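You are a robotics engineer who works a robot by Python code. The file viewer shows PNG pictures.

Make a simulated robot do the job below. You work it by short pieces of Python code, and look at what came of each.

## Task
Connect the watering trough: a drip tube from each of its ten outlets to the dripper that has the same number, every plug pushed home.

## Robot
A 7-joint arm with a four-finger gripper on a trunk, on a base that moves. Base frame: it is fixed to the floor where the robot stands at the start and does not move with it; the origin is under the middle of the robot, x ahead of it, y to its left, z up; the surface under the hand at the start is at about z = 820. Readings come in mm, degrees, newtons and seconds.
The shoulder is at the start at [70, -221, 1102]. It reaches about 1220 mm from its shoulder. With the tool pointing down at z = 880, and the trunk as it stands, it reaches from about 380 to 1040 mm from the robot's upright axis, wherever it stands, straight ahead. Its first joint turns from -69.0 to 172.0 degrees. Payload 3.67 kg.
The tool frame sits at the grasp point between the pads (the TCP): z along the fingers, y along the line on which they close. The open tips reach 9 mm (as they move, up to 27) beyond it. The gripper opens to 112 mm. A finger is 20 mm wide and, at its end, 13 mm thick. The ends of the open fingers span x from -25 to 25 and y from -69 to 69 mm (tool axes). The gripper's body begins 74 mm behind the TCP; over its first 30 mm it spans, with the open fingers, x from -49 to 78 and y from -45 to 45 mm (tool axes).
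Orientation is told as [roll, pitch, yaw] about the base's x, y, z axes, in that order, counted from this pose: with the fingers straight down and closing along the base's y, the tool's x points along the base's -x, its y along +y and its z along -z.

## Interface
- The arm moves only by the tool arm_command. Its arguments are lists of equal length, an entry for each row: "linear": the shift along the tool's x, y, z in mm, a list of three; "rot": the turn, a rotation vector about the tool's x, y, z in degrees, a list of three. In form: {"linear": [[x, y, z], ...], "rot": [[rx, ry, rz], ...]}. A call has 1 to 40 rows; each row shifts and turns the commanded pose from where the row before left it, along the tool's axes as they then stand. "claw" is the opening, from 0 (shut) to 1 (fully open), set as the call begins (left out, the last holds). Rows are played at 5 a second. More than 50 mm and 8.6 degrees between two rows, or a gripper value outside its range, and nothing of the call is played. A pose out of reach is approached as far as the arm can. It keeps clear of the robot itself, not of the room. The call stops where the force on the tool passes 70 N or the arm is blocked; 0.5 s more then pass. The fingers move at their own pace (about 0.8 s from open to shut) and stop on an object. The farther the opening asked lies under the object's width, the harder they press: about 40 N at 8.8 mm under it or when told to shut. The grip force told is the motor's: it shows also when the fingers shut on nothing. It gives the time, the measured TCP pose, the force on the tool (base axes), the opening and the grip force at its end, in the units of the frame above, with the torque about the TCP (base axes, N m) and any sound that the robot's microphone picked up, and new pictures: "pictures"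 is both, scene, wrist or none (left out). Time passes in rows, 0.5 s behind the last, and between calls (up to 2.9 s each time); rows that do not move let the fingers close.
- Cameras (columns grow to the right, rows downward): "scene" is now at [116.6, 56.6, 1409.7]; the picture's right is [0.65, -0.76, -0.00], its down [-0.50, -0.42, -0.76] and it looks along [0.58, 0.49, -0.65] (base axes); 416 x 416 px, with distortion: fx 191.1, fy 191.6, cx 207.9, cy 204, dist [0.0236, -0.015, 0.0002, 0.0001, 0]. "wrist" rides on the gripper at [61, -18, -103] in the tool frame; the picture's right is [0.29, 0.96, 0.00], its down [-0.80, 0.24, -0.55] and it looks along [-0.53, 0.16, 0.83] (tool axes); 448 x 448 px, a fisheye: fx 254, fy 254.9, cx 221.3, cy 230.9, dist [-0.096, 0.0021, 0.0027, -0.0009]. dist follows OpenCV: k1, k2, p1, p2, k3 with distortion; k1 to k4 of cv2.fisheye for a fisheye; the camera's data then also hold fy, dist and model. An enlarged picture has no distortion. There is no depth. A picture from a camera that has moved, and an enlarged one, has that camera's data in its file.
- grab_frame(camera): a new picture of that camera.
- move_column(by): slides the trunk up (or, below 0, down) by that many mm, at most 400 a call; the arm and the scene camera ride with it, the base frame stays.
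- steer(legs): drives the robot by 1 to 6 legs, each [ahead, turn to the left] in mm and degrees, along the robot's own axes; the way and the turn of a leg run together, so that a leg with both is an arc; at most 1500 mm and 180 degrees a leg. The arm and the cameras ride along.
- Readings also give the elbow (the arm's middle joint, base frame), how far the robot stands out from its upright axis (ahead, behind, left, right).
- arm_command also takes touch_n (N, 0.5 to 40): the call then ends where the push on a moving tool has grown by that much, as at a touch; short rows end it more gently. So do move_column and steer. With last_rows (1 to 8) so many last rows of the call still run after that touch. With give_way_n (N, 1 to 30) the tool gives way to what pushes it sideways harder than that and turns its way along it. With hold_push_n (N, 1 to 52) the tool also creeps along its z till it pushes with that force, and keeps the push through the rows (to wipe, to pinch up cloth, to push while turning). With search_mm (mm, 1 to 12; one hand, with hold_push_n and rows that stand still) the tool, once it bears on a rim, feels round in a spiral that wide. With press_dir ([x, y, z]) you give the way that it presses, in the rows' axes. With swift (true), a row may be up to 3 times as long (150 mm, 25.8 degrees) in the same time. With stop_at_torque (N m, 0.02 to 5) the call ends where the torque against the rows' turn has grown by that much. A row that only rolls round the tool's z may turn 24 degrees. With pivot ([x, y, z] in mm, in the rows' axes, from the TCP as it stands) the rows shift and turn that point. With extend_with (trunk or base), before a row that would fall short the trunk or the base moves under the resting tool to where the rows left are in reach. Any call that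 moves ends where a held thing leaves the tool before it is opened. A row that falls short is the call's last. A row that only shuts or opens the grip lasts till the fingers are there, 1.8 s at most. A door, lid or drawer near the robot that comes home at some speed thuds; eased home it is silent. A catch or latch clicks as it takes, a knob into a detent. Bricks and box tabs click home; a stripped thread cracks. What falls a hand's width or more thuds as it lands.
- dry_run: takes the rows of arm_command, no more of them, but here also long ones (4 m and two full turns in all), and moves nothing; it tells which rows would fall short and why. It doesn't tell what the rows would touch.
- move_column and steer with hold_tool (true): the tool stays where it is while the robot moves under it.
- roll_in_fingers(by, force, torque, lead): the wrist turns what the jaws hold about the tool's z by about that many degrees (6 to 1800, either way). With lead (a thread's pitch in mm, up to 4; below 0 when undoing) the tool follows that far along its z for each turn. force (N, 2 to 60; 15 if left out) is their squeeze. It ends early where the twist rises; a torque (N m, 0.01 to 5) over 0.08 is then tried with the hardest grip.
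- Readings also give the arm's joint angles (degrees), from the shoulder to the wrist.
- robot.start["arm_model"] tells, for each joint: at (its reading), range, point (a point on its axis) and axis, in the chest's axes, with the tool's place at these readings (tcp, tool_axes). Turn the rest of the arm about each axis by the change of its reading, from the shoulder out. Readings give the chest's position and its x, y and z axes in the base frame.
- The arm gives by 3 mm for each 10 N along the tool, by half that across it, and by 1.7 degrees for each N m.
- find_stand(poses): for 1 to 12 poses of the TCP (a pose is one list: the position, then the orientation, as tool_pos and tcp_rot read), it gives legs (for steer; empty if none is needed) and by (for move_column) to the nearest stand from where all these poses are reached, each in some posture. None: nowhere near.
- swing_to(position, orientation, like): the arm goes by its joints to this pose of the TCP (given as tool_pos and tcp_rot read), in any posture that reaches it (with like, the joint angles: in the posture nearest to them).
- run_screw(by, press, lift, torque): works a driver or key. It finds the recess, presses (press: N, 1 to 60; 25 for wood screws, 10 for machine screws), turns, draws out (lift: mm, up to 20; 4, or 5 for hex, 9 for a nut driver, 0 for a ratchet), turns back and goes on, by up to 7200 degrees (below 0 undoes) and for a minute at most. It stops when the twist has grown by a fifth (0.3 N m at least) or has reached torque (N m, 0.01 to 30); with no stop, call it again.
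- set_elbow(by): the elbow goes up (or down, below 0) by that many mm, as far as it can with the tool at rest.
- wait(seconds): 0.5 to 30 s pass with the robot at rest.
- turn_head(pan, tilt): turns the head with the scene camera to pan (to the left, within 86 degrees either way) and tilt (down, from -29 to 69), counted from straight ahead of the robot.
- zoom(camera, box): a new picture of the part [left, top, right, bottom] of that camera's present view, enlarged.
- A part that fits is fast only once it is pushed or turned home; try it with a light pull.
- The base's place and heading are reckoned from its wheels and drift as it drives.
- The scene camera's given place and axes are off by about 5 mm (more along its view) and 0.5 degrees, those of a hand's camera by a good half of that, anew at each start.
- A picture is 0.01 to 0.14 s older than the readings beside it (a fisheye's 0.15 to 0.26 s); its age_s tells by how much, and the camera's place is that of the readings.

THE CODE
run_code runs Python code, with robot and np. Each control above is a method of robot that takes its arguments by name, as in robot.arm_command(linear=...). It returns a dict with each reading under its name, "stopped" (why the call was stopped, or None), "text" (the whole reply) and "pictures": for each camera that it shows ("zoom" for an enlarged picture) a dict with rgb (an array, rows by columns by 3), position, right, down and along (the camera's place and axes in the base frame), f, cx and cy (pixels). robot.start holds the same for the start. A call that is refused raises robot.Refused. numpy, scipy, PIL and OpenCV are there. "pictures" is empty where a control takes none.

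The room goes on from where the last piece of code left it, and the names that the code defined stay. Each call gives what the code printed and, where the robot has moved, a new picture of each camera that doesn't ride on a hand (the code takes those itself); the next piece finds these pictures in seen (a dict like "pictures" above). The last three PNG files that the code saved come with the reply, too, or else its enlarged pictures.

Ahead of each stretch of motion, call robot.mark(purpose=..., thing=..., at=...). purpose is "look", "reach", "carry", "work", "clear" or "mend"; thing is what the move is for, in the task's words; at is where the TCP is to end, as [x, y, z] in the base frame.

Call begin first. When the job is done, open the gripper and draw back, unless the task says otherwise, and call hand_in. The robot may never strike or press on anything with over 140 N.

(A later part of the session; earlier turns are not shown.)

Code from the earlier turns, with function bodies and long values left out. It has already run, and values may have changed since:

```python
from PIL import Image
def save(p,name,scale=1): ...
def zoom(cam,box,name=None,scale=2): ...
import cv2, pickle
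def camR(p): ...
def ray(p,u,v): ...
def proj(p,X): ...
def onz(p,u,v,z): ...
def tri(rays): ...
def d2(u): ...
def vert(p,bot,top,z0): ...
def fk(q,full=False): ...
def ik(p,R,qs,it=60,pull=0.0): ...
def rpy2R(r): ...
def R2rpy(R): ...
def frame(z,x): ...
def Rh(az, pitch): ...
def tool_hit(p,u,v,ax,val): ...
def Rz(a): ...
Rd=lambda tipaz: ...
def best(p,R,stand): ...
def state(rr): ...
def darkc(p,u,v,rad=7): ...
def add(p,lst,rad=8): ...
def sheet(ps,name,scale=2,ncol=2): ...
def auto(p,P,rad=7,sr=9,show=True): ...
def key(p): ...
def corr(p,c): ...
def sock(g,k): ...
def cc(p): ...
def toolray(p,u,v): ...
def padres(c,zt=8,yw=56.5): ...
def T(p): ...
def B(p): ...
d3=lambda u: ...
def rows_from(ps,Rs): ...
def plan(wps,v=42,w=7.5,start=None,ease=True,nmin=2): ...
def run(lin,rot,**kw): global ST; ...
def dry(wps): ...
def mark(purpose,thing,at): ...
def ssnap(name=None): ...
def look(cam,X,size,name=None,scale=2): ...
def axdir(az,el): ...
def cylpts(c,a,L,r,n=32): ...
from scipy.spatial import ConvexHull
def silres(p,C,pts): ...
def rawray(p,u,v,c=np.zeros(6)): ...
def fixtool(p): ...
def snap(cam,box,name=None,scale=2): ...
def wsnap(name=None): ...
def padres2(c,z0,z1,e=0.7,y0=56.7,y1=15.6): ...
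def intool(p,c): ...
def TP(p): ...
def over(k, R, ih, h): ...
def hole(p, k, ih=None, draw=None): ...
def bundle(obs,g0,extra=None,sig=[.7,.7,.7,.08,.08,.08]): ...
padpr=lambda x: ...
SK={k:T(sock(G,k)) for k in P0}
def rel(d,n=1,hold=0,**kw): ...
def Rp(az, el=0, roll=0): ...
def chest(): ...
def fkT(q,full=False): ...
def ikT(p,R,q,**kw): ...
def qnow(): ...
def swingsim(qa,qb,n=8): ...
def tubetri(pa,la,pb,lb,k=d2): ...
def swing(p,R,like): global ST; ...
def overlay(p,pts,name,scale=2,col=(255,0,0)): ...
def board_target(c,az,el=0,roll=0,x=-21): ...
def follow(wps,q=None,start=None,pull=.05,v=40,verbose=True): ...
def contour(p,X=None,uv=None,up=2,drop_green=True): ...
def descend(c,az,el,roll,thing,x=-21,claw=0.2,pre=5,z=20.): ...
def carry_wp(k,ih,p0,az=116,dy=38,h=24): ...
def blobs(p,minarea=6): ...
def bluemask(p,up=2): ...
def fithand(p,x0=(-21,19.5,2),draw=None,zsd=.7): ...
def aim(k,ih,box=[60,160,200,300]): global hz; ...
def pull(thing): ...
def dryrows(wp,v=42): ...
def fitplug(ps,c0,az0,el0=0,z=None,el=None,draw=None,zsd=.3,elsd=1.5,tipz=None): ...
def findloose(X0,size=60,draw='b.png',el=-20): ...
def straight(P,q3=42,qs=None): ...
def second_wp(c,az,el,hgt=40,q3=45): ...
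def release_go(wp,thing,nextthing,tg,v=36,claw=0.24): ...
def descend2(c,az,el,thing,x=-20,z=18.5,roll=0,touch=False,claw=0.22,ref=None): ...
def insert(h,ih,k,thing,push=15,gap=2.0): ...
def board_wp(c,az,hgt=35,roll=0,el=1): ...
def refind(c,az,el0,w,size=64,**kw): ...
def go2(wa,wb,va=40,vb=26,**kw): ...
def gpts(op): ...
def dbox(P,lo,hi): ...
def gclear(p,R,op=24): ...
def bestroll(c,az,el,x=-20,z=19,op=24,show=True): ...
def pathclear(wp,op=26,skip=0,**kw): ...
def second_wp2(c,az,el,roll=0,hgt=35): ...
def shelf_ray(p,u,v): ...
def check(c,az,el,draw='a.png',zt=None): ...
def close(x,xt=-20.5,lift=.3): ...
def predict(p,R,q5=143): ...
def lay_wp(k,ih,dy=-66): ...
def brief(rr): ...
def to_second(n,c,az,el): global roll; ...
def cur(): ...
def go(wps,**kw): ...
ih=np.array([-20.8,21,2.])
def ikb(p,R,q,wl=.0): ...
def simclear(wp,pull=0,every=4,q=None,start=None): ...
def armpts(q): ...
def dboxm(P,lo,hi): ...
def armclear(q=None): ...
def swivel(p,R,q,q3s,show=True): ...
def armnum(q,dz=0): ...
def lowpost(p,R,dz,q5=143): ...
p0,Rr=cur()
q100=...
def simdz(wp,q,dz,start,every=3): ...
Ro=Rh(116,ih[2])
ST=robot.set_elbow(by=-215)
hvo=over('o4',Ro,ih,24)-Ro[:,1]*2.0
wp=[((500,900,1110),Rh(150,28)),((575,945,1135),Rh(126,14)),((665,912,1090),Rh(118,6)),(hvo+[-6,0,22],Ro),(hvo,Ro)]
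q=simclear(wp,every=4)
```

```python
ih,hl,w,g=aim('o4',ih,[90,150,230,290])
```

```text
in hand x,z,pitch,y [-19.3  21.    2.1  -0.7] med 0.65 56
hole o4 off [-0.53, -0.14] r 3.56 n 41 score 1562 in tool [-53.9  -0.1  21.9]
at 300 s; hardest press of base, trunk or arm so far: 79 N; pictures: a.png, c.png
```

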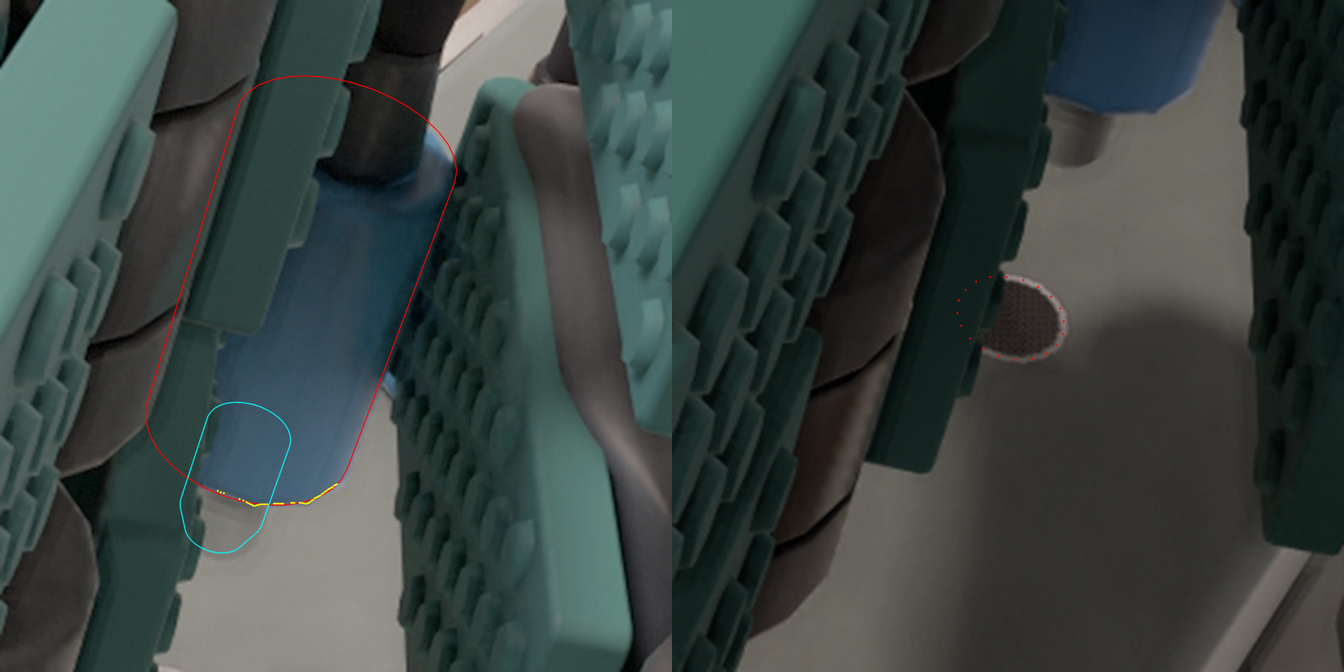

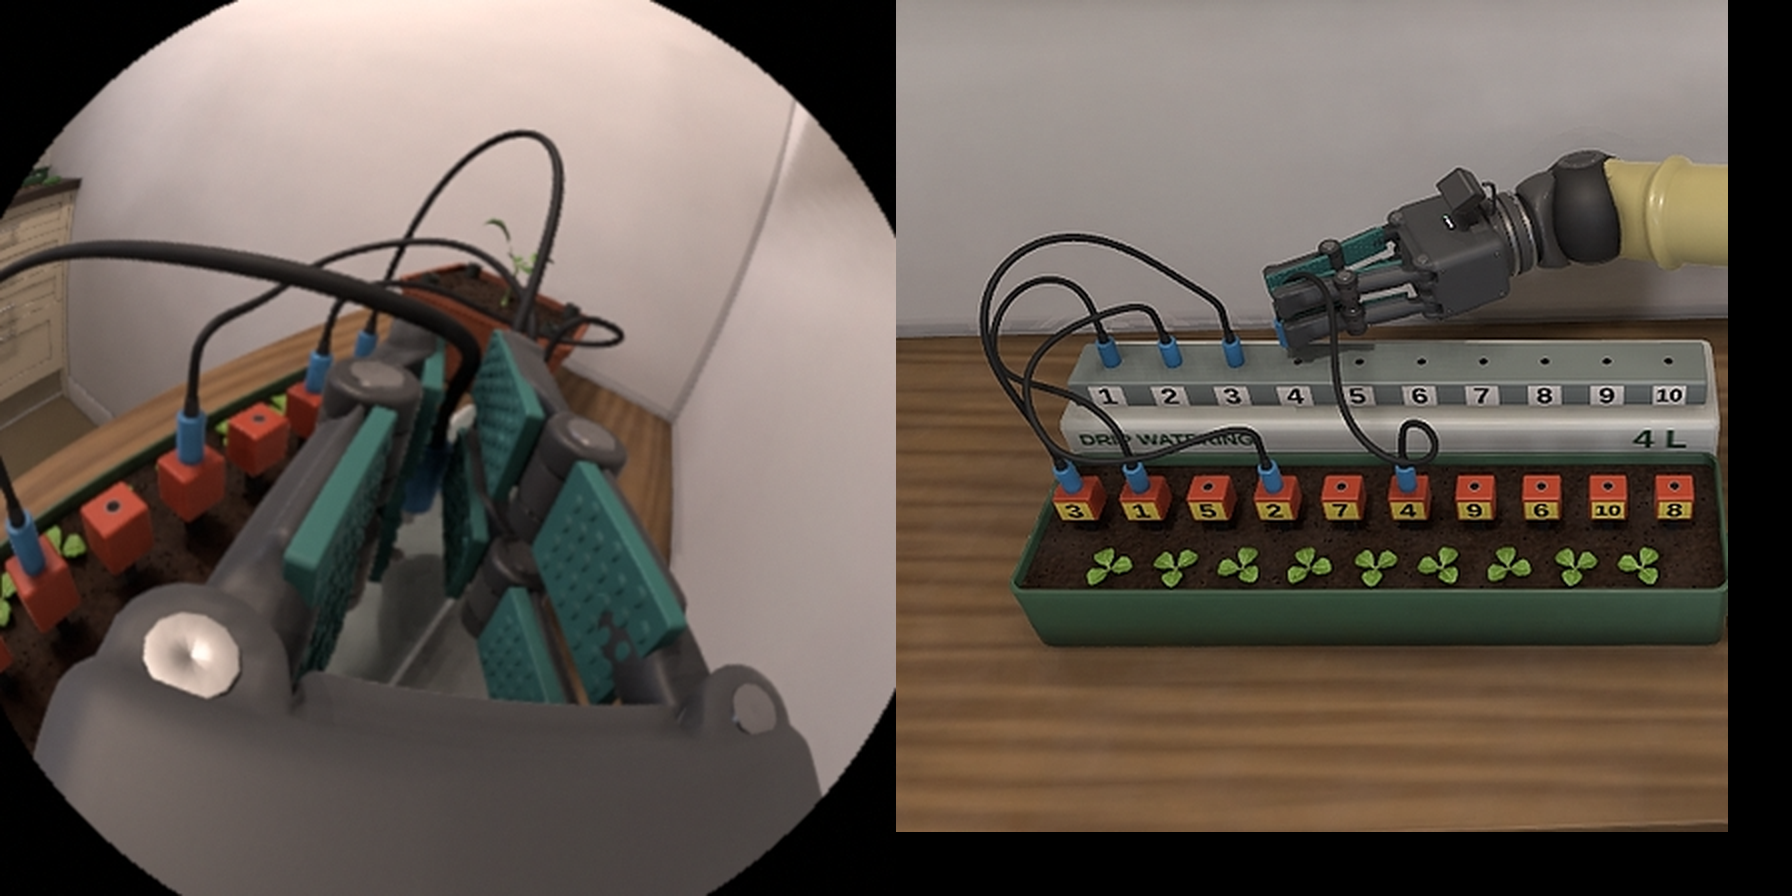

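```python
print(insert(hl+[0,.9,0],ih,'o4','drip tube 4 plug into outlet 4'));armclear()
```

```text
move [-13.2   0.8   0.1]
t=303.2 pos=[712.3 896.1 987.1] F=[ 1.1 -1.2  1.7] w=12.9 q=[78, 34, 82, 82, 1, -56, 71] stop=stopped in row 11: the force on the tool changed by as much as
    ['stops so far: 2']
shoulder over socket [ 0.4 -0.7 10.8]
False
elbow [ 557.  312. 1135.] wrist [809. 697. 995.] axis to manifold,drippers,bench,shelf [ 81. 166. 165. 355.]
at 303 s; hardest press of base, trunk or arm so far: 79 N; pictures: scene
```

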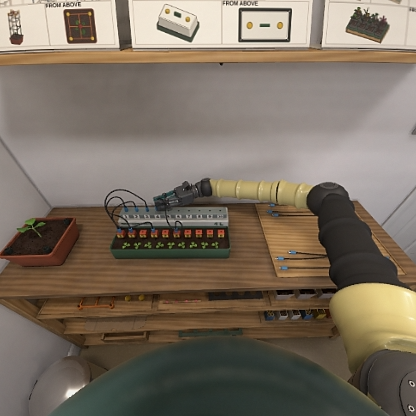

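```python
hh=snap('wrist',[180,215,240,275]);g=look('scene',SK['o4']+[0,0,12],14);sheet([hh,g],'a.png');print(ST['text']);ih2=fithand(hh,x0=tuple(ih[:3]))
```

```text
t: 303.2
tool_pos: [500.5, 1029.5, 987.1]
tcp_rot: [0.8, 88.2, -50.5]
ft_force: [1.3, -0.9, 1.7]
ft_torque: [0.01, -0.04, -0.04]
grip_width: 12.9
gripper_force: 40.0
joint angles: [77.9, 34.3, 81.6, 81.7, 1.2, -55.8, 71.3]
elbow: [475.3, 426.1, 1133.5]
joints allow a turn about the tool's z of: [140.0, -280.0]
trunk travel left (down, up): [-682.0, 158.0]
robot x, y, heading: [-188.6, 654.3, 24.7]
stands out: [901.0, 280.0, 300.0, 574.0]
chest position: [-188.6, 654.8, 1234.4]
chest axes: [[0.9096, 0.4155, 0.0001], [-0.4155, 0.9096, 0.0005], [0.0002, -0.0005, 1.0]]
head pan, tilt: [-12.1, 42.0]
hardest press of base, trunk or arm so far: 79 N
stops so far: 2
stopped in row 11: the force on the tool changed by as much as was asked; the commanded pose now lies on the row's line, as far along as the tool got
in hand x,z,pitch,y [-19.3  21.1   2.2  -0.6] med 0.58 71
at 303 s; hardest press of base, trunk or arm so far: 79 N; pictures: a.png
```

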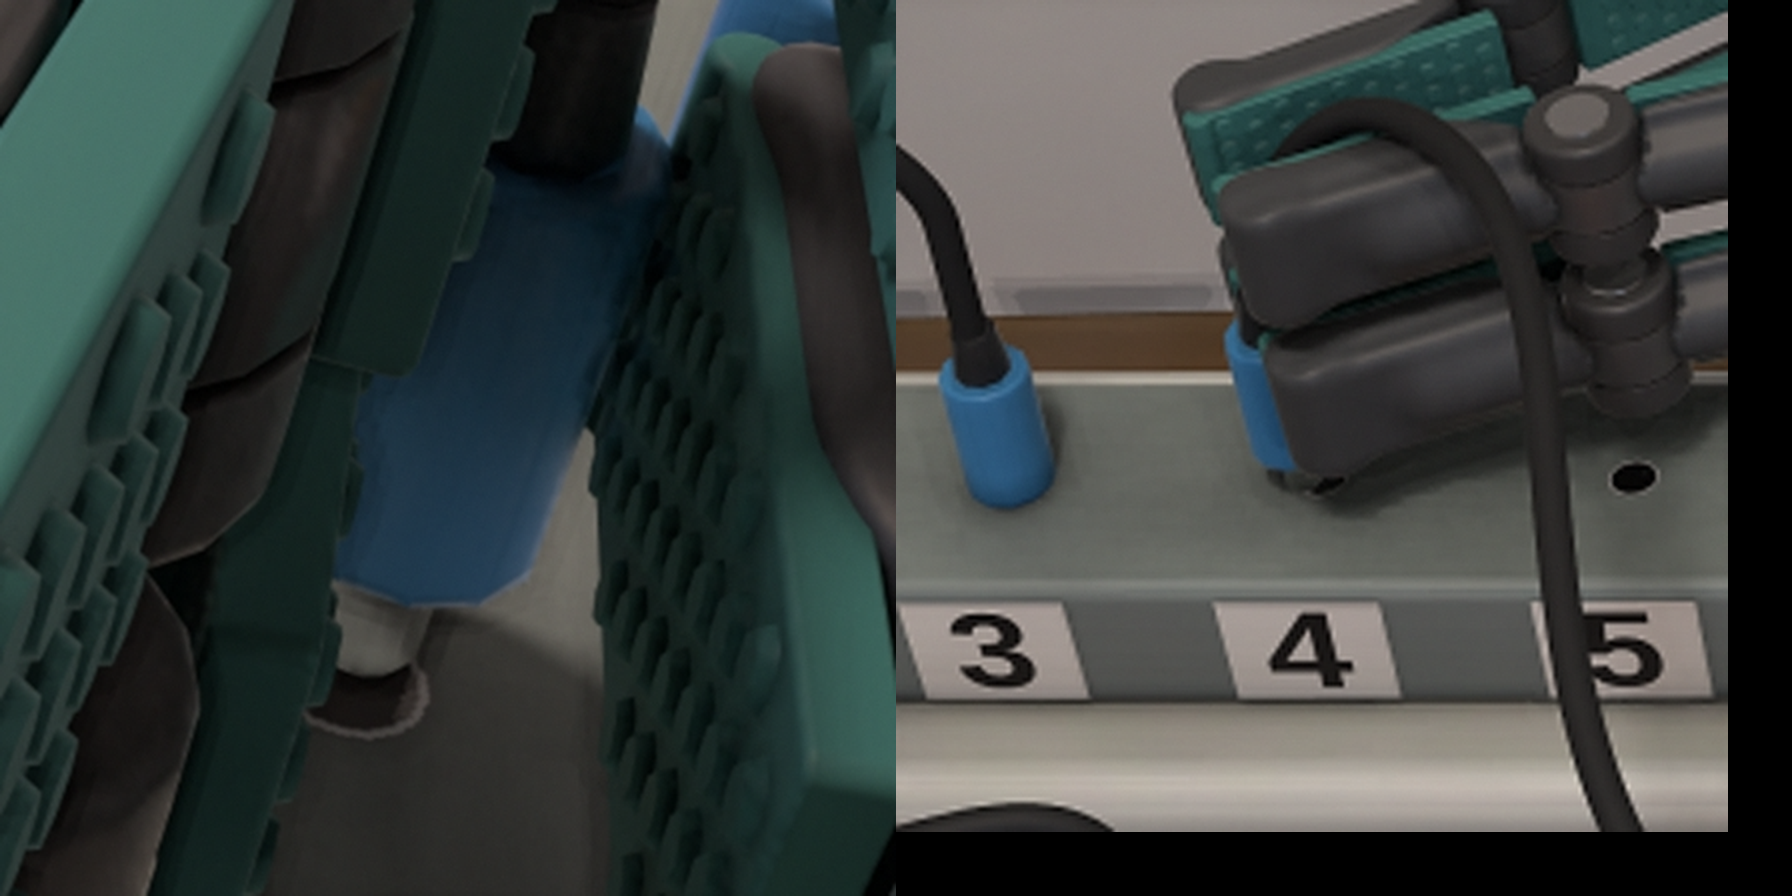

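```python
tp,tR=TP(hh)
o5uv=proj(cc(g),B(SK['o5']))[0];o4uv=proj(cc(g),B(SK['o4']))[0];print(o4uv*2,o5uv*2)
off=np.array([1634-896,477])/2-o5uv;print(off)
ims=[]
for z_ in (23,25,27):
    xx=fithand(hh,x0=(-21,z_,3),zsd=.05)
    c_=tp+tR@np.array([xx[0],xx[3],xx[1]]);a_=tR@np.array([-np.cos(np.radians(xx[2])),0,np.sin(np.radians(xx[2]))])
    print('tip',c_+a_*19.45-SK['o4'])
    im=cv2.resize(g['rgb'],None,fx=4,fy=4,interpolation=cv2.INTER_CUBIC);im=(255*(im/255.)**.7).astype(np.uint8)
    for pts in (cylpts(c_,a_,21.5,6.4),cylpts(c_+a_*14.5,a_,7.5,2.6),cylpts(SK['o4']+[-.5,-.1,0],np.array([0,0,1.]),.01,3.5),cylpts(SK['o3']+[-.5,-.1,10.7],np.array([0,0,1.]),21.5,6.4)):
        uv=(proj(cc(g),B(pts))+off)*4+1.5;cv2.polylines(im,[np.round(uv[ConvexHull(uv).vertices]*8).astype(np.int32)],True,(255,0,0),1,cv2.LINE_AA,3)
    ims.append(im[560:1100,50:1000])
Image.fromarray(np.vstack(ims)).save('a.png')
```

```text
[431.3 473.2] [742.2 472.9]
[-2.1  2. ]
in hand x,z,pitch,y [-20.9  23.    3.   -0.2] med 0.59 73
tip [-1.8  1.1 -0.5]
in hand x,z,pitch,y [-22.5  25.    3.    0.2] med 0.6 75
tip [-2.3  3.  -2.1]
in hand x,z,pitch,y [-24.1  27.    3.    0.5] med 0.56 78
tip [-2.8  4.9 -3.8]
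at 303 s; hardest press of base, trunk or arm so far: 79 N; pictures: a.png
```

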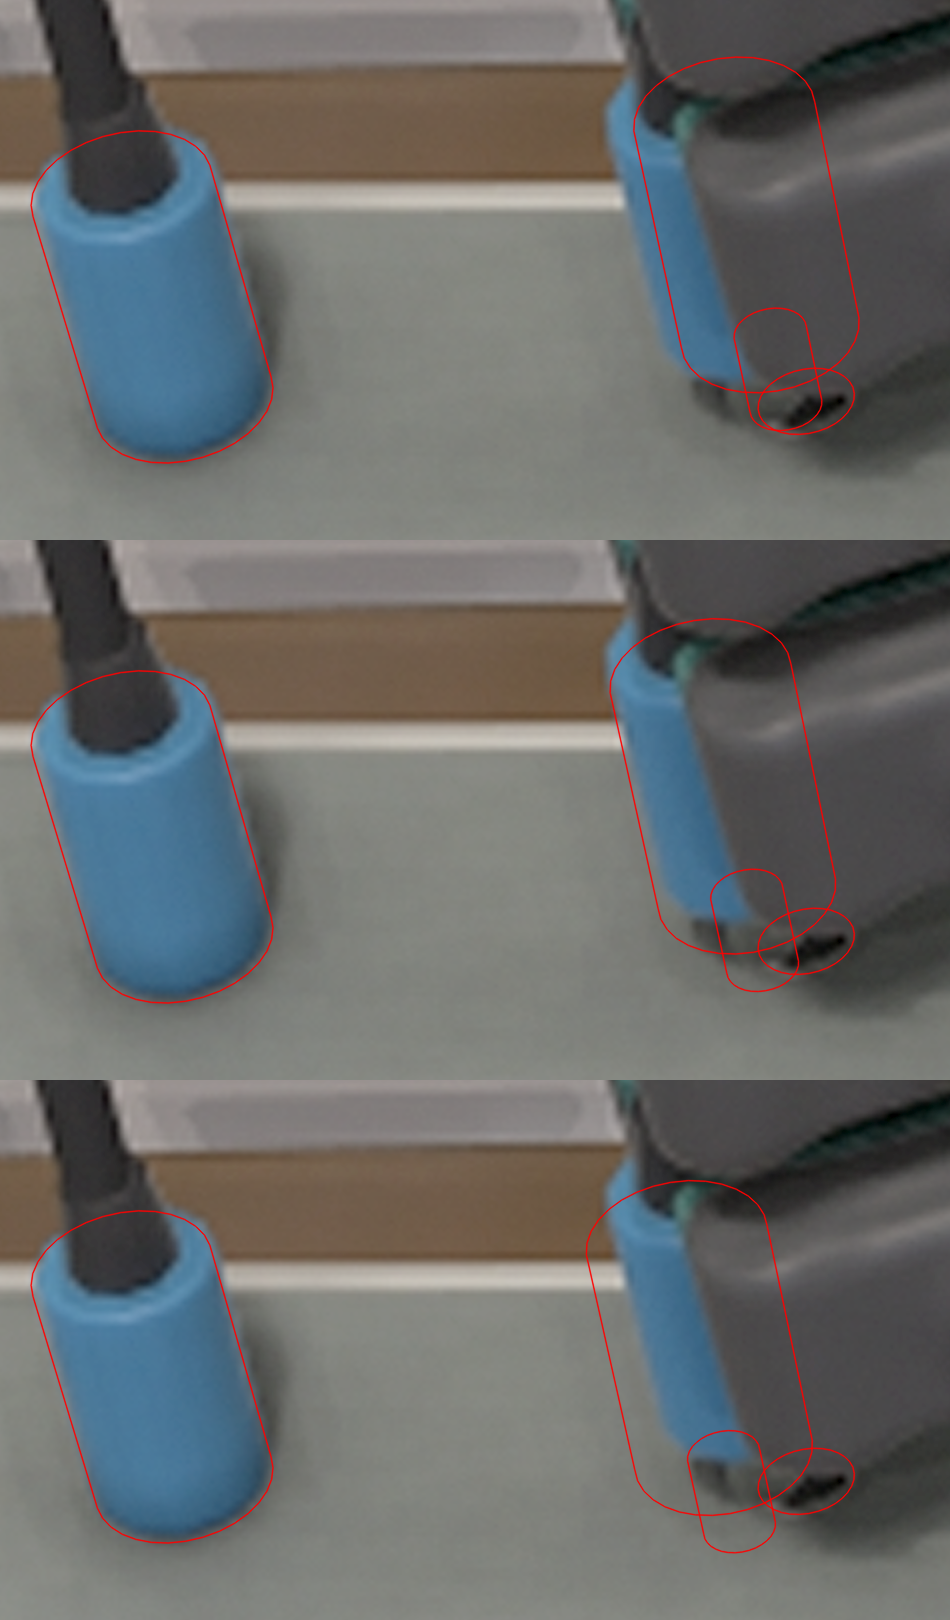

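```python
dn=cur()[1].T@np.array([0,0,-1.]);lat=np.array([0,0,-3.1]);lat-=dn*(lat@dn)
mark('mend','drip tube 4 plug into outlet 4',cur()[0]+cur()[1]@(lat+dn*9))
run([(-dn*1.5).tolist(),lat.tolist()]+[(dn*1.4).tolist()]*13,[[0,0,0]]*15,touch_n=15)
if 'snap' in ST['text']: pull('drip tube 4 plug in outlet 4')
```

```text
t=306.6 pos=[711.4 894.3 978.7] F=[0.4 1.9 4. ] w=12.9 q=[77, 34, 82, 81, 2, -56, 70] stop=stopped in row 14: the force on the tool changed by as much as
    ['heard: snap', 'stops so far: 2']
t=307.9 pos=[711.7 894.3 978.2] F=[-2.3  0.8 -0.5] w=12.9 q=[78, 34, 81, 81, 2, -56, 71] stop=stopped in row 3: the force on the tool changed by as much as 
    ['stops so far: 2']
at 308 s; hardest press of base, trunk or arm so far: 79 N; pictures: scene
```

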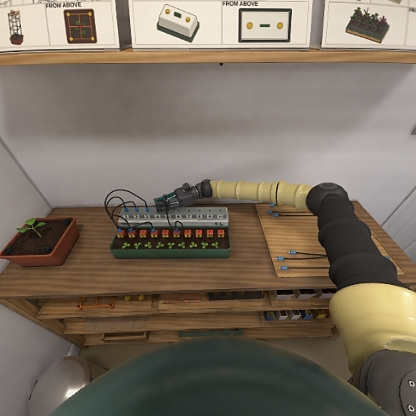

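```python
c=np.array([598,25,835.5]);az=-60
p0,Rr,R,tg,hv,xa,a0=board_wp(c,az,hgt=42,el=1);print(xa,hv)
wp=[(p0-Rr[:,2]*40+[0,0,3],Rr),(p0-Rr[:,2]*95+[-15,0,50],Rh(114,12)),((690,500,1050),Rh(112,40)),(hv+[20,80,65],Rh(xa,82)),(hv,R)]
dryrows(wp);pathclear(wp,skip=3);q=simclear(wp)
```

```text
120 [587.   44.1 897.1]
25 every row is in reach
path clearance bench,trough,drippers [51.2 72.8 75.4] [76  0  0] 77
[78, 35, 81, 81, 2, -57, 71] 0 elbow [ 555.  307. 1134.] wrist [815. 685. 986.] axis to manifold,drippers,bench,shelf [ 76. 167. 156. 356.]
[87, 42, 76, 86, -4, -56, 78] 0 elbow [ 541.  251. 1205.] wrist [ 827.  615. 1073.] axis to manifold,drippers,bench,shelf [158. 244. 243. 285.]
[95, 50, 70, 92, -12, -58, 84] 0 elbow [ 503.  184. 1253.] wrist [ 813.  528. 1121.] axis to manifold,drippers,bench,shelf [210. 292. 291. 252.]
[102, 58, 65, 96, -21, -61, 88] 0 elbow [ 453.  124. 1280.] wrist [ 789.  445. 1156.] axis to manifold,drippers,bench,shelf [273. 337. 326. 245.]
[108, 66, 61, 100, -30, -66, 92] 0 elbow [ 395.   73. 1291.] wrist [ 762.  366. 1184.] axis to manifold,drippers,bench,shelf [342. 390. 354. 246.]
[113, 74, 59, 102, -42, -73, 94] 0 elbow [ 340.   34. 1287.] wrist [ 736.  296. 1209.] axis to manifold,drippers,bench,shelf [410. 447. 379. 246.]
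[117, 81, 58, 103, -54, -80, 93] 0 elbow [ 286.    4. 1269.] wrist [ 707.  232. 1218.] axis to manifold,drippers,bench,shelf [466. 494. 388. 252.]
[119, 88, 58, 104, -67, -86, 89] 0 elbow [ 233.  -18. 1242.] wrist [ 675.  173. 1213.] axis to manifold,drippers,bench,shelf [512. 535. 383. 265.]
[119, 94, 59, 104, -80, -89, 83] 0 elbow [ 182.  -31. 1213.] wrist [ 639.  119. 1194.] axis to manifold,drippers,bench,shelf [551. 569. 364. 286.]
[117, 100, 58, 104, -93, -87, 77] 0 elbow [ 135.  -37. 1189.] wrist [ 603.   70. 1154.] axis to manifold,drippers,bench,shelf [584. 595. 324. 329.]
[115, 102, 57, 103, -98, -83, 75] 0 elbow [ 116.  -38. 1181.] wrist [ 585.   47. 1119.] axis to manifold,drippers,bench,shelf [596. 604. 289. 366.]
at 308 s; hardest press of base, trunk or arm so far: 79 N; pictures: scene
```

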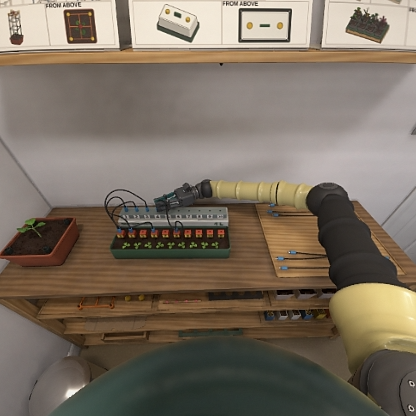

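```python
wp=[(p0-Rr[:,2]*40+[0,0,3],Rr),(p0-Rr[:,2]*95+[-25,0,50],Rh(112,12)),((685,500,1050),Rh(111,40)),(hv+[20,80,65],Rh(xa,82)),(hv,R)]
release_go(wp,'drip tube 4 plug in outlet 4','drip tube 5, outlet plug',tg,v=44);armclear()
```

```text
t=308.4 pos=[712.1 894.  977.8] F=[-0.8  0.6 -1. ] w=26.7 q=[78, 34, 81, 81, 2, -56, 71] stop=
    ['mean force: [-0.92, 0.41, -0.62]', 'stops so far: 2']
t=314.1 pos=[589.6  45.9 899.1] F=[ 0.4  0.  -0.2] w=26.7 q=[117, 102, 57, 106, -99, -85, 77] stop=
    ['stops so far: 2']
elbow [ 119.  -60. 1164.] wrist [ 587.   48. 1121.] axis to manifold,drippers,bench,shelf [596. 605. 291. 364.]
at 314 s; hardest press of base, trunk or arm so far: 79 N; pictures: scene
```

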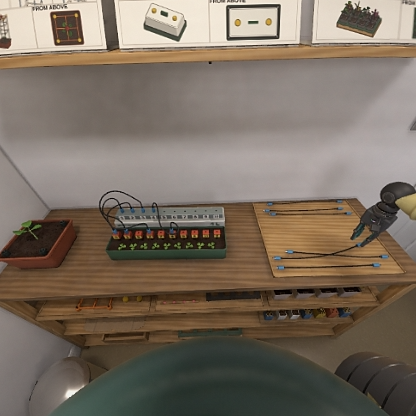

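```python
w=wsnap();g=snap('scene',[100,170,240,290]);sheet([w,g],'b.png');c,az,el=refind(c,az,0,w,z=835.5,zsd=1,el=-1,elsd=3)
```

```text
plug [593.4  28.9 837.8] az,el [-66.9  -1.1] off [-0.  -0.   0.4] med [0.26]
in tool [-15.2  -5.3  61.3] tcp [589.7  45.7 898.9]
at 314 s; hardest press of base, trunk or arm so far: 79 N; pictures: b.png, a.png
```

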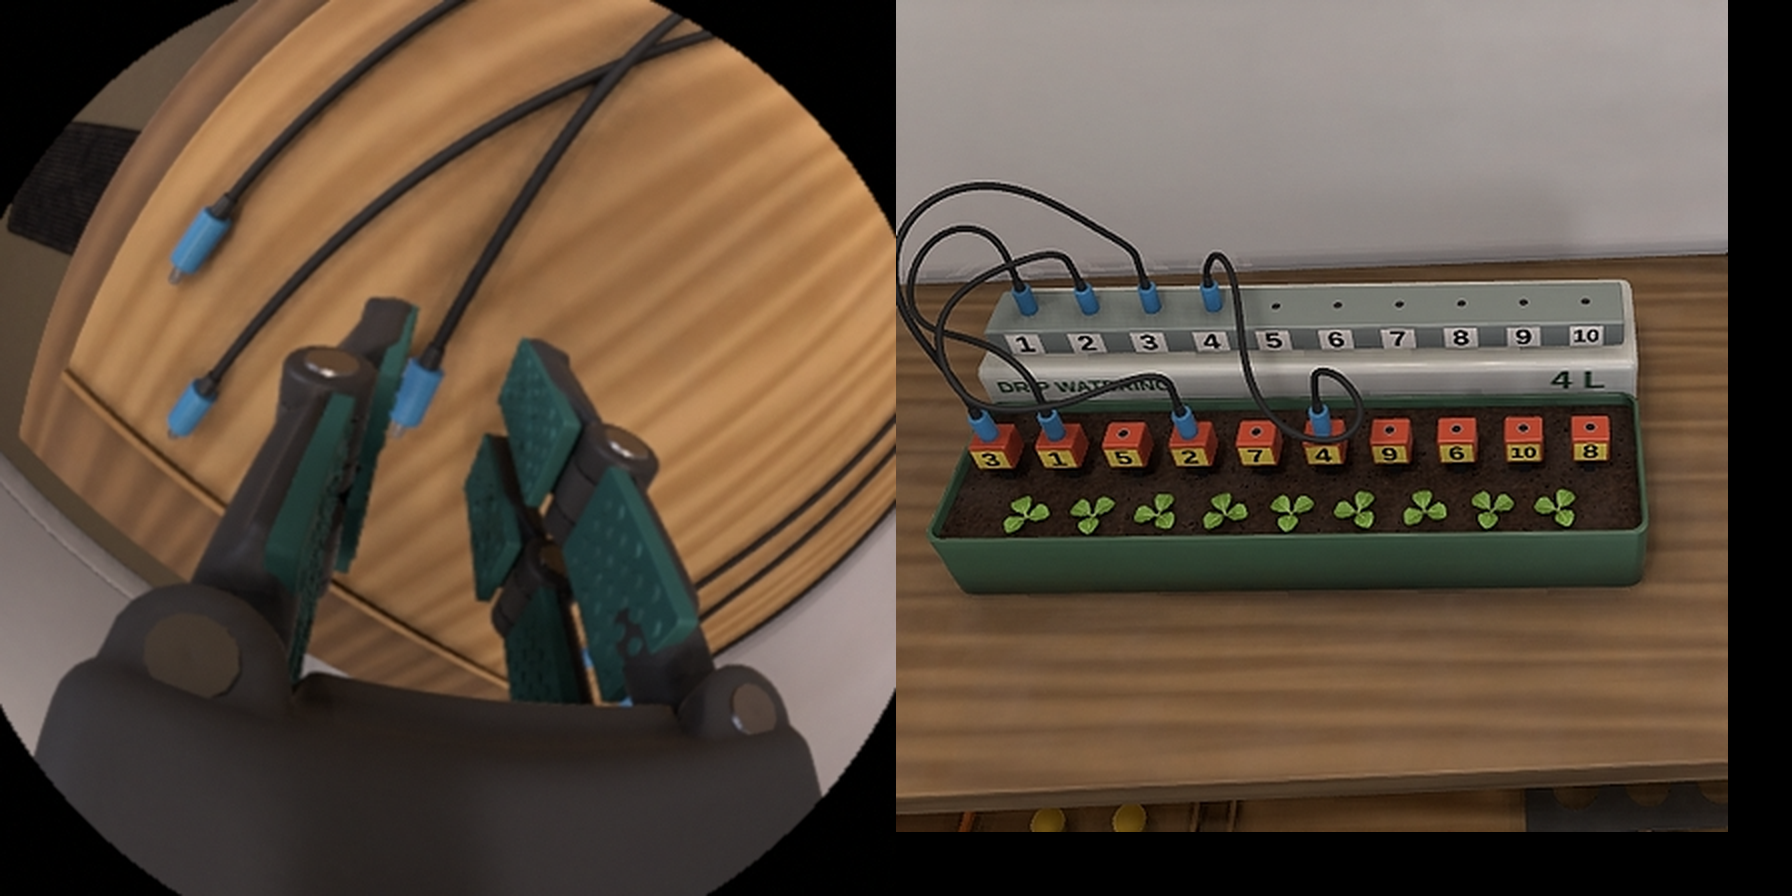

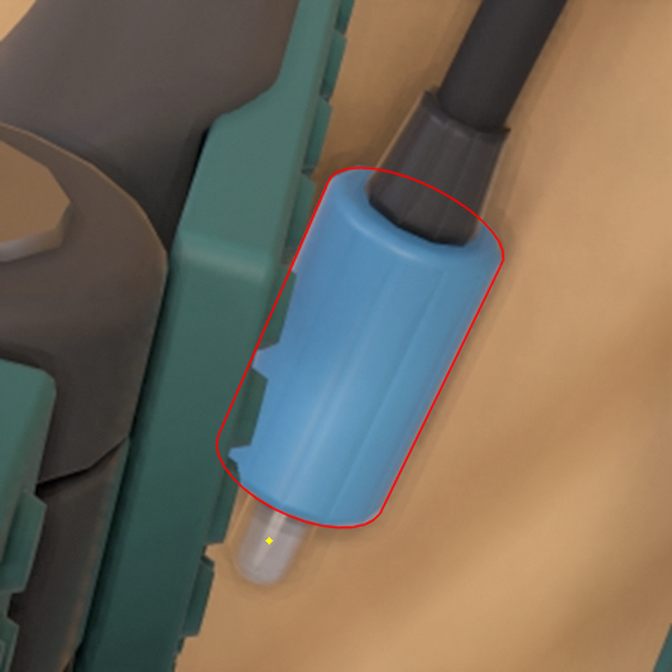

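```python
descend2(c+[0,0,-1],az,el+3,'drip tube 5, outlet plug',x=-21,z=20,touch=True,ref=TP(w))
```

```text
t=316.1 pos=[583.3  46.  860.4] F=[0.1 0.4 0.4] w=24.5 q=[115, 102, 53, 105, -100, -80, 84] stop=
    ['stops so far: 2']
t=317.4 pos=[584.6  45.1 856.8] F=[0.4 0.  1. ] w=24.5 q=[115, 102, 53, 104, -100, -80, 84] stop=stopped in row 3: the force on the tool changed by as much as 
    ['stops so far: 2']
at 317 s; hardest press of base, trunk or arm so far: 79 N; pictures: scene
```

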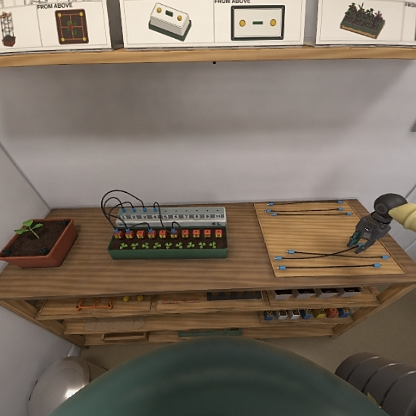

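```python
x=check(c,az,el)
```

```text
plug [595.6  26.7 834.6] az,el [-67.9   1.4] off [-0.  0. -0.] med [0.42]
in tool [-22.1   1.3  21.7] pitch 0.3 yaw -1.2 tcp [585.5  47.1 855.7]
at 317 s; hardest press of base, trunk or arm so far: 79 N; pictures: a.png
```

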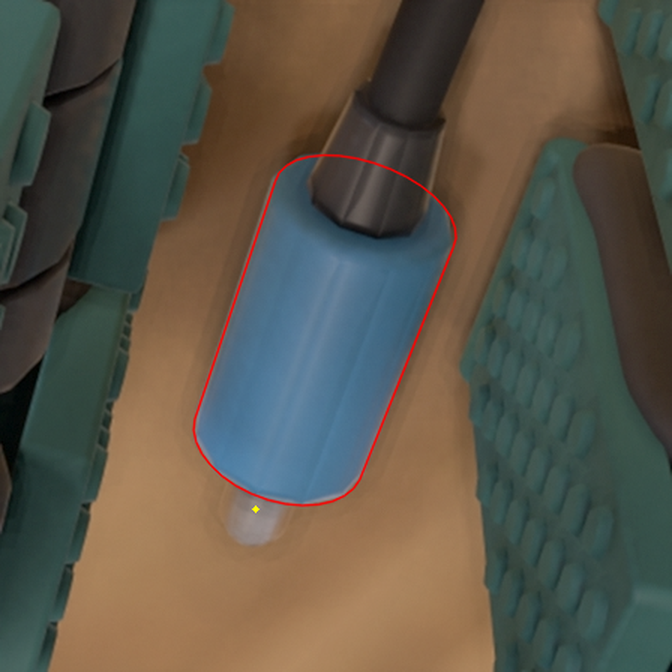

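```python
x=check(c,az,el,zt=20);close(x,lift=0)
ih=np.array([-20.5,20,2.]);a,b=lay_wp('o5',ih);p0,Rr=cur()
wp=[(p0+[0,2,35],None),((p0[0]-20,p0[1]+60,1000),Rh(108,65)),((545,p0[1]+220,1170),Rh(104,28)),((520,580,1190),Rh(107,10))]+a
dryrows(wp+b);pathclear(wp+b,op=13,skip=3);q=simclear(wp+b,every=6)
```

```text
plug [594.8  27.6 836.2] az,el [-67.   -2.1] off [ 0.   0.  -0.3] med [0.39]
in tool [-21.    1.   20.1] pitch 3.8 yaw -0.3 tcp [585.5  47.1 855.7]
t=318.1 pos=[585.   44.8 856.9] F=[ 0.5 -0.   0.2] w=12.8 q=[115, 102, 53, 104, -100, -80, 84] stop=
    ['mean force: [-0.26, 0.43, 0.32]', 'stops so far: 2']
32 every row is in reach
path clearance bench,trough,drippers [40.3 89.  70.5] [ 0 98 98] 99
[116, 102, 54, 105, -100, -81, 84] 0 elbow [ 120.  -51. 1169.] wrist [ 583.   52. 1090.] axis to manifold,drippers,bench,shelf [584. 591. 260. 394.]
[121, 103, 61, 103, -79, -95, 85] 0 elbow [ 117.  -51. 1163.] wrist [ 593.   20. 1183.] axis to manifold,drippers,bench,shelf [641. 652. 329. 302.]
[125, 102, 65, 103, -55, -100, 94] 0 elbow [ 127.  -50. 1166.] wrist [ 596.   22. 1251.] axis to manifold,drippers,bench,shelf [667. 680. 332. 234.]
[127, 101, 65, 108, -33, -91, 104] 0 elbow [ 139.  -50. 1171.] wrist [ 593.   74. 1275.] axis to manifold,drippers,bench,shelf [635. 648. 338. 211.]
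[126, 96, 61, 119, -24, -74, 104] 0 elbow [ 178.  -46. 1197.] wrist [ 586.  203. 1259.] axis to manifold,drippers,bench,shelf [522. 534. 367. 229.]
[122, 84, 57, 126, -12, -54, 96] 0 elbow [ 264.  -21. 1252.] wrist [ 583.  339. 1236.] axis to manifold,drippers,bench,shelf [408. 418. 406. 252.]
[107, 67, 62, 125, 5, -44, 76] 0 elbow [ 394.   54. 1276.] wrist [ 602.  473. 1165.] axis to manifold,drippers,bench,shelf [269. 281. 335. 289.]
[96, 51, 68, 117, 13, -39, 67] 0 elbow [ 503.  166. 1252.] wrist [ 630.  611. 1117.] axis to manifold,drippers,bench,shelf [178. 192. 287. 253.]
[91, 41, 69, 96, 13, -51, 66] 0 elbow [ 547.  241. 1224.] wrist [ 756.  643. 1061.] axis to manifold,drippers,bench,shelf [118. 193. 231. 265.]
[87, 36, 69, 85, 12, -57, 64] 0 elbow [ 562.  280. 1193.] wrist [ 807.  652. 1009.] axis to manifold,drippers,bench,shelf [ 97. 190. 179. 292.]
at 318 s; hardest press of base, trunk or arm so far: 79 N; pictures: scene, a.png
```

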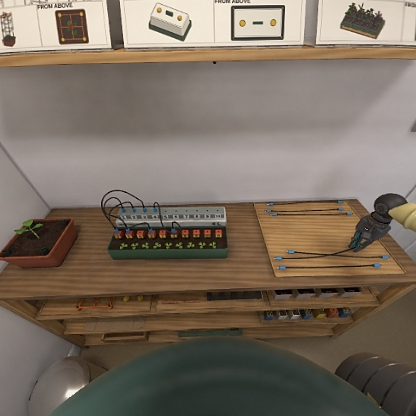

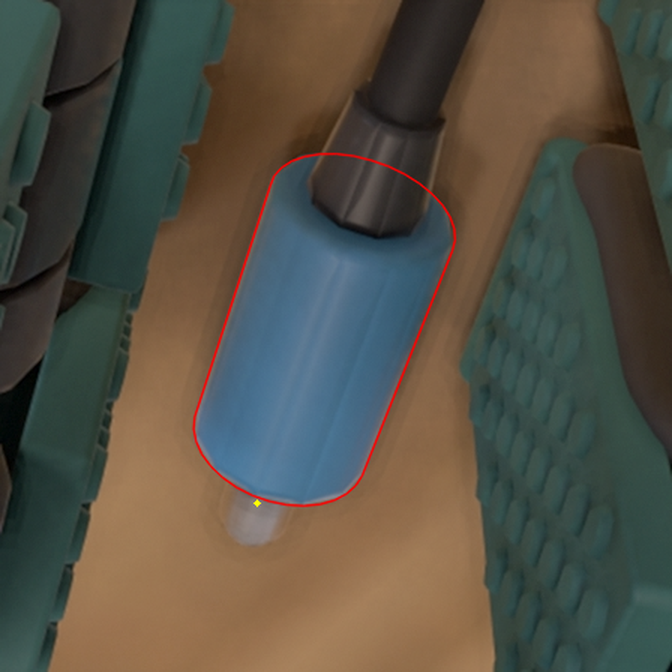

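```python
def lay_wp(k,ih,dy=-66):
    Ro=Rh(116,ih[2]);Y=SK[k][1];hvo=over(k,Ro,ih,24)-Ro[:,1]*2.0
    return [((522,Y+dy-70,1124),Rh(114,ih[2])),((524,Y+dy,1116),Ro)],[((570,Y+dy+16,1098),Ro),((660,Y-30,1070),Ro),(hvo+[-5,-2,22],Ro),(hvo,Ro)]
a,b=lay_wp('o5',ih);mark('carry','drip tube 5 to outlet 5',b[-1][0]);go2(wp,b);armclear()
```

```text
t=326.5 pos=[ 711.4  852.3 1003.7] F=[ 0.1  0.5 -0.3] w=12.8 q=[90, 36, 65, 85, 16, -58, 61] stop=
    ['stops so far: 2']
elbow [ 559.  292. 1214.] wrist [ 807.  652. 1012.] axis to manifold,drippers,bench,shelf [100. 194. 182. 270.]
at 327 s; hardest press of base, trunk or arm so far: 79 N; pictures: scene
```

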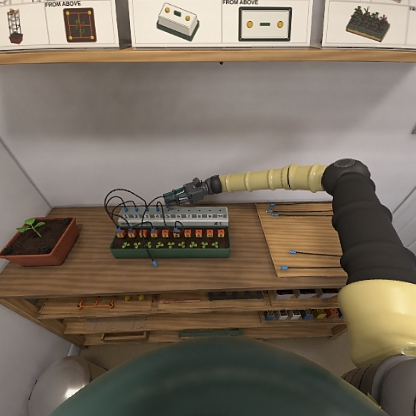

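```python
ih,hl,w,g=aim('o5',ih,[90,160,230,300])
def side(ih,name='b.png'):
    hh=snap('wrist',[185,210,245,270]);tp,tR=TP(hh);c_=tp+tR@np.array([ih[0],ih[3],ih[1]]);a_=tR@np.array([-np.cos(np.radians(ih[2])),0,np.sin(np.radians(ih[2]))]);g=look('scene',c_+[0,0,-10],14)
    im=cv2.resize(g['rgb'],None,fx=2,fy=2,interpolation=cv2.INTER_CUBIC);im=(255*(im/255.)**.7).astype(np.uint8)
    for pts in [cylpts(c_,a_,21.5,6.4),cylpts(c_+a_*14.5,a_,7.5,2.6)]+[cylpts(SK[k]+[-.5,-.1,0],np.array([0,0,1.]),.01,3.5) for k in SK]:
        uv=(proj(cc(g),B(pts))+[-2.1,2.0])*2+.5
        if np.abs(uv).max()<3000: cv2.polylines(im,[np.round(uv[ConvexHull(uv).vertices]*8).astype(np.int32)],True,(255,0,0),1,cv2.LINE_AA,3)
    Image.fromarray(im).save(name)
side(ih)
```

```text
in hand x,z,pitch,y [-19.9  20.    2.   -0.5] med 0.59 72
hole o5 off [-0.73, -0.18] r 3.66 n 31 score 1252 in tool [-57.3  -1.4  22.2]
at 327 s; hardest press of base, trunk or arm so far: 79 N; pictures: a.png, c.png, b.png
```

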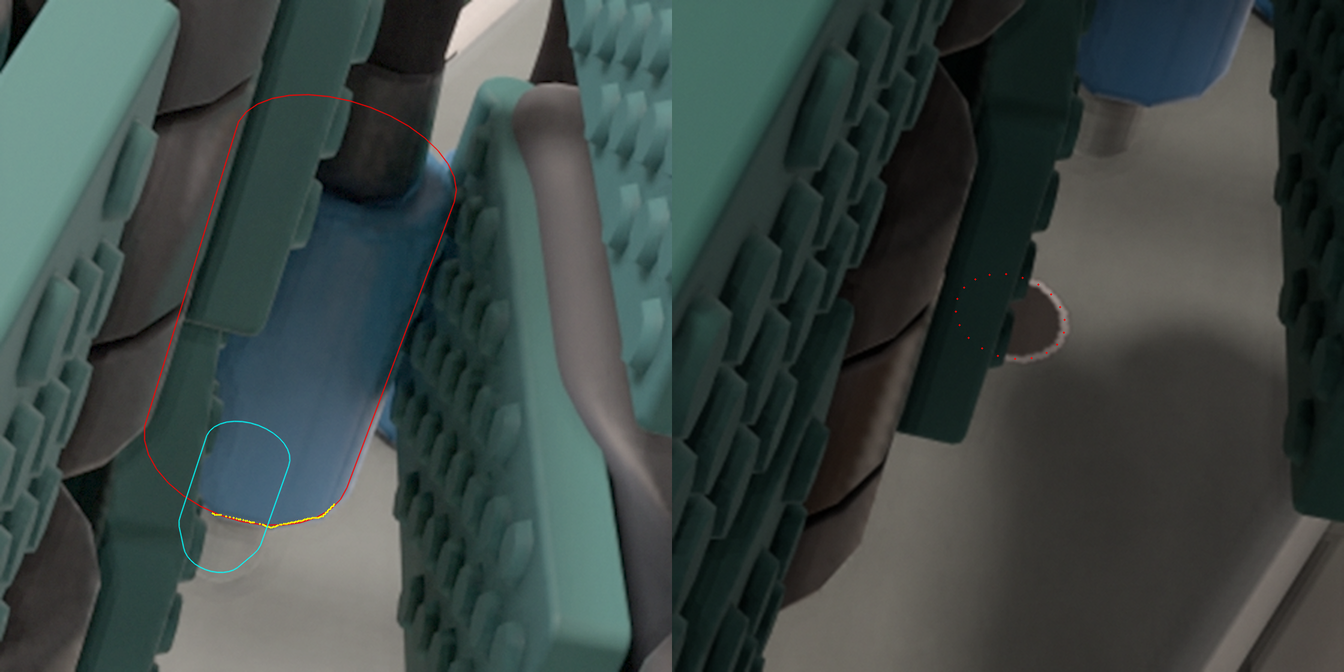

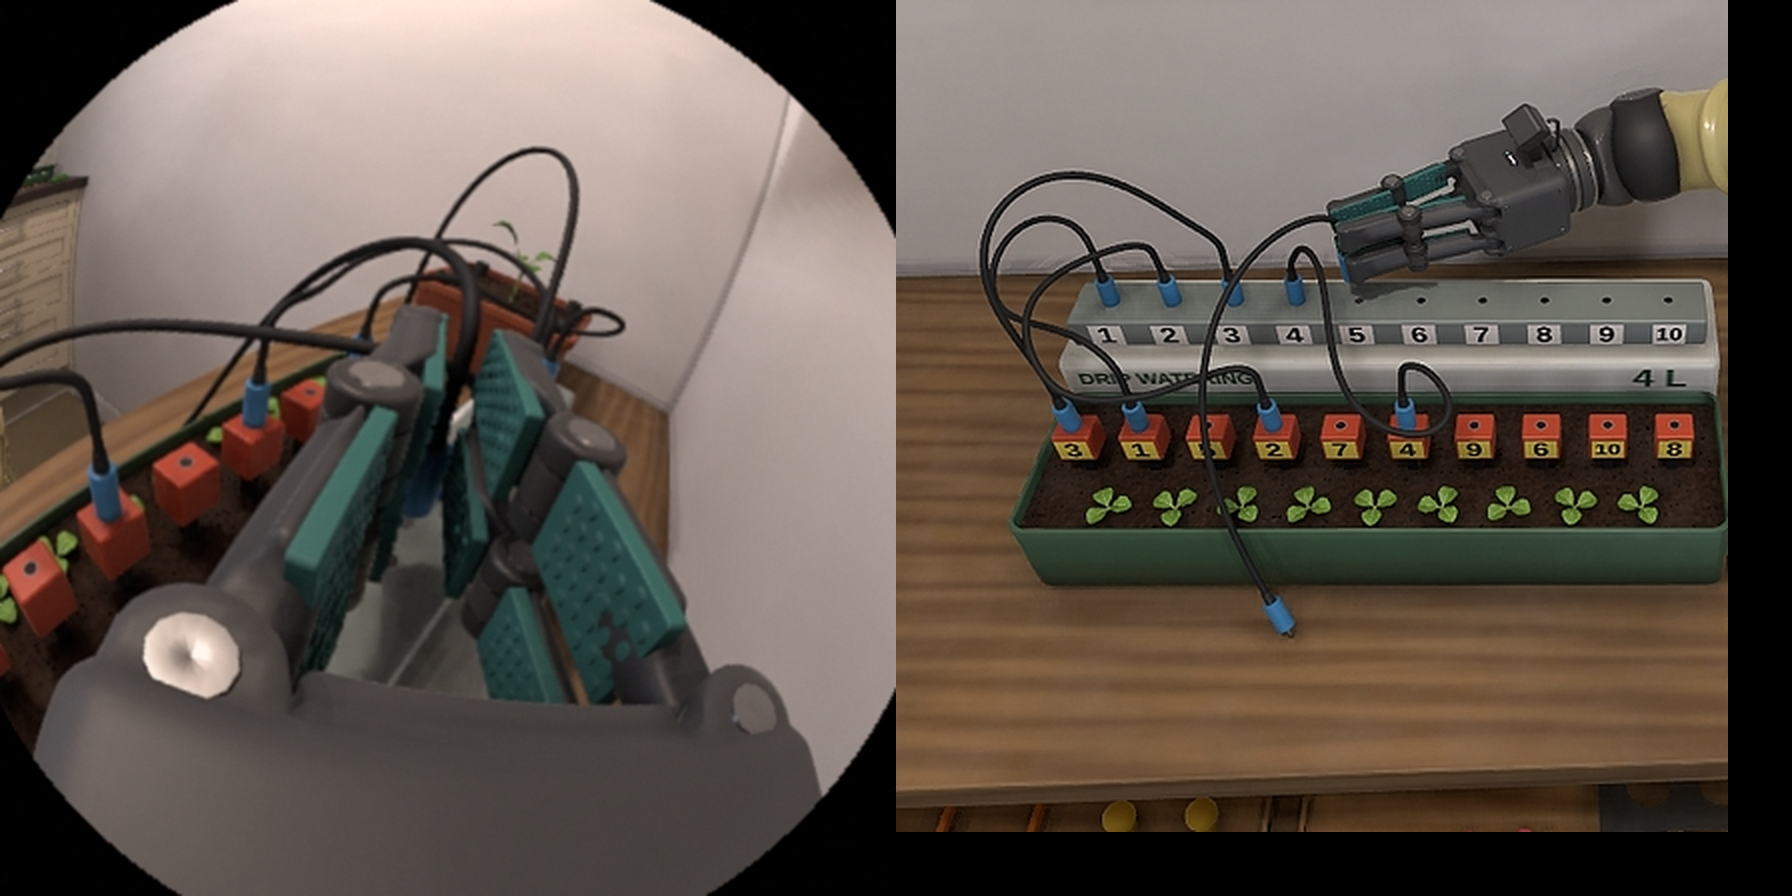

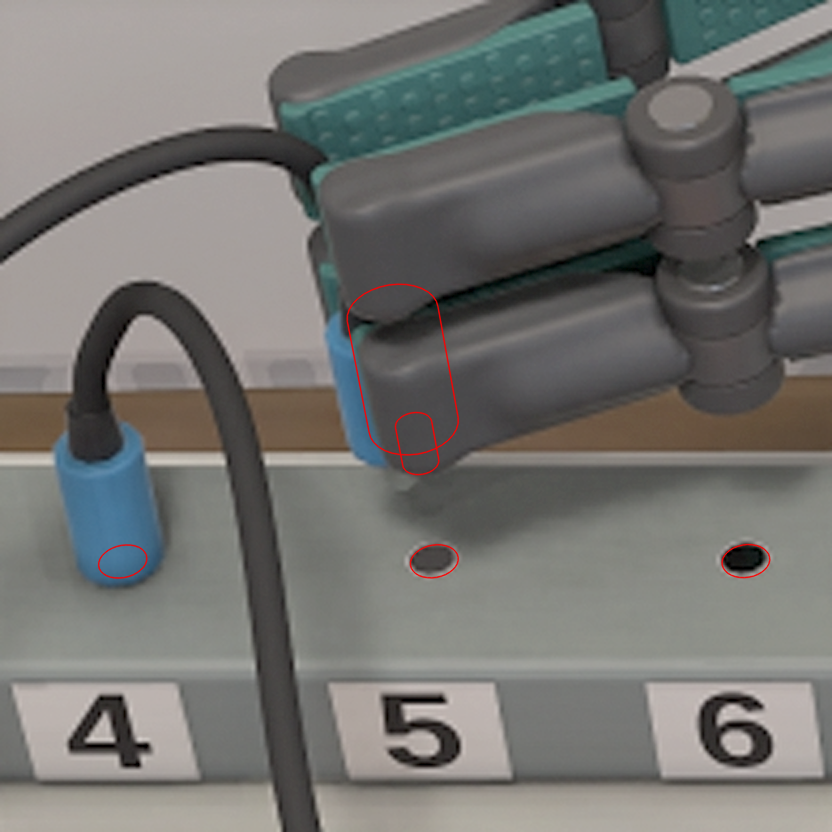

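```python
def sidefit(ih,k,name='b.png'):
    hh=snap('wrist',[185,210,245,270]);tp,tR=TP(hh);g=look('scene',tp+tR@np.array([ih[0]-10,0,ih[1]]),14)
    # scene offset from a free neighbouring socket (dark hole)
    kk=k[0]+str(int(k[1:])+1) if k[0]+str(int(k[1:])+1) in SK else k
    uv=proj(cc(g),B(SK[kk]+[-.5,-.1,0]))[0];G_=g['rgb'].astype(float).mean(2);yy,xx=np.mgrid[:G_.shape[0],:G_.shape[1]];m=(np.hypot(xx-uv[0],yy-uv[1])<20);m&=G_<G_[m].min()+.35*(np.median(G_[m])-G_[m].min());off=np.array([xx[m].mean(),yy[m].mean()])-uv
    bm=bluemask(g,2)[0]>0;res=[]
    import io,contextlib
    for z_ in (19,21,23,25):
        with contextlib.redirect_stdout(io.StringIO()): x_=fithand(hh,x0=(ih[0]-(z_-ih[1])*.75,z_,ih[2]),zsd=.05)
        c_=tp+tR@np.array([x_[0],x_[3],x_[1]]);a_=tR@np.array([-np.cos(np.radians(x_[2])),0,np.sin(np.radians(x_[2]))]);d=[]
        for s in (-5,-2,1,4,7):
            P=(proj(cc(g),B(cylpts(c_+a_*s,a_,.01,6.4)))+off)*2+.5;u,v=P[P[:,0].argmin()];row=np.nonzero(bm[int(round(v)),max(0,int(u)-70):int(u)+70])[0]
            if len(row): d.append(row[0]+max(0,int(u)-70)-u)
        res.append((z_,np.median(d),np.polyfit(range(len(d)),d,1)[0]))
    res=np.array(res);z_=np.polyval(np.polyfit(res[:,1],res[:,0],1),0);print('off',off,res.tolist(),'z',round(z_,1))
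    x_=fithand(hh,x0=(ih[0]-(z_-ih[1])*.75,z_,ih[2]),zsd=.05);side(x_,name);return x_
ih=sidefit(ih,'o5')
```

```text
off [-3.   0.7] [[19.0, -29.506485702417194, 0.48342014311085957], [21.0, -14.473189163656343, 0.43188215381065015], [23.0, -0.1251488360555868, 0.398999172140043], [25.0, 14.905140607939984, 0.3968809130709112]] z 23.0
in hand x,z,pitch,y [-22.3  23.    1.9   0. ] med 0.67 70
at 327 s; hardest press of base, trunk or arm so far: 79 N; pictures: b.png
```

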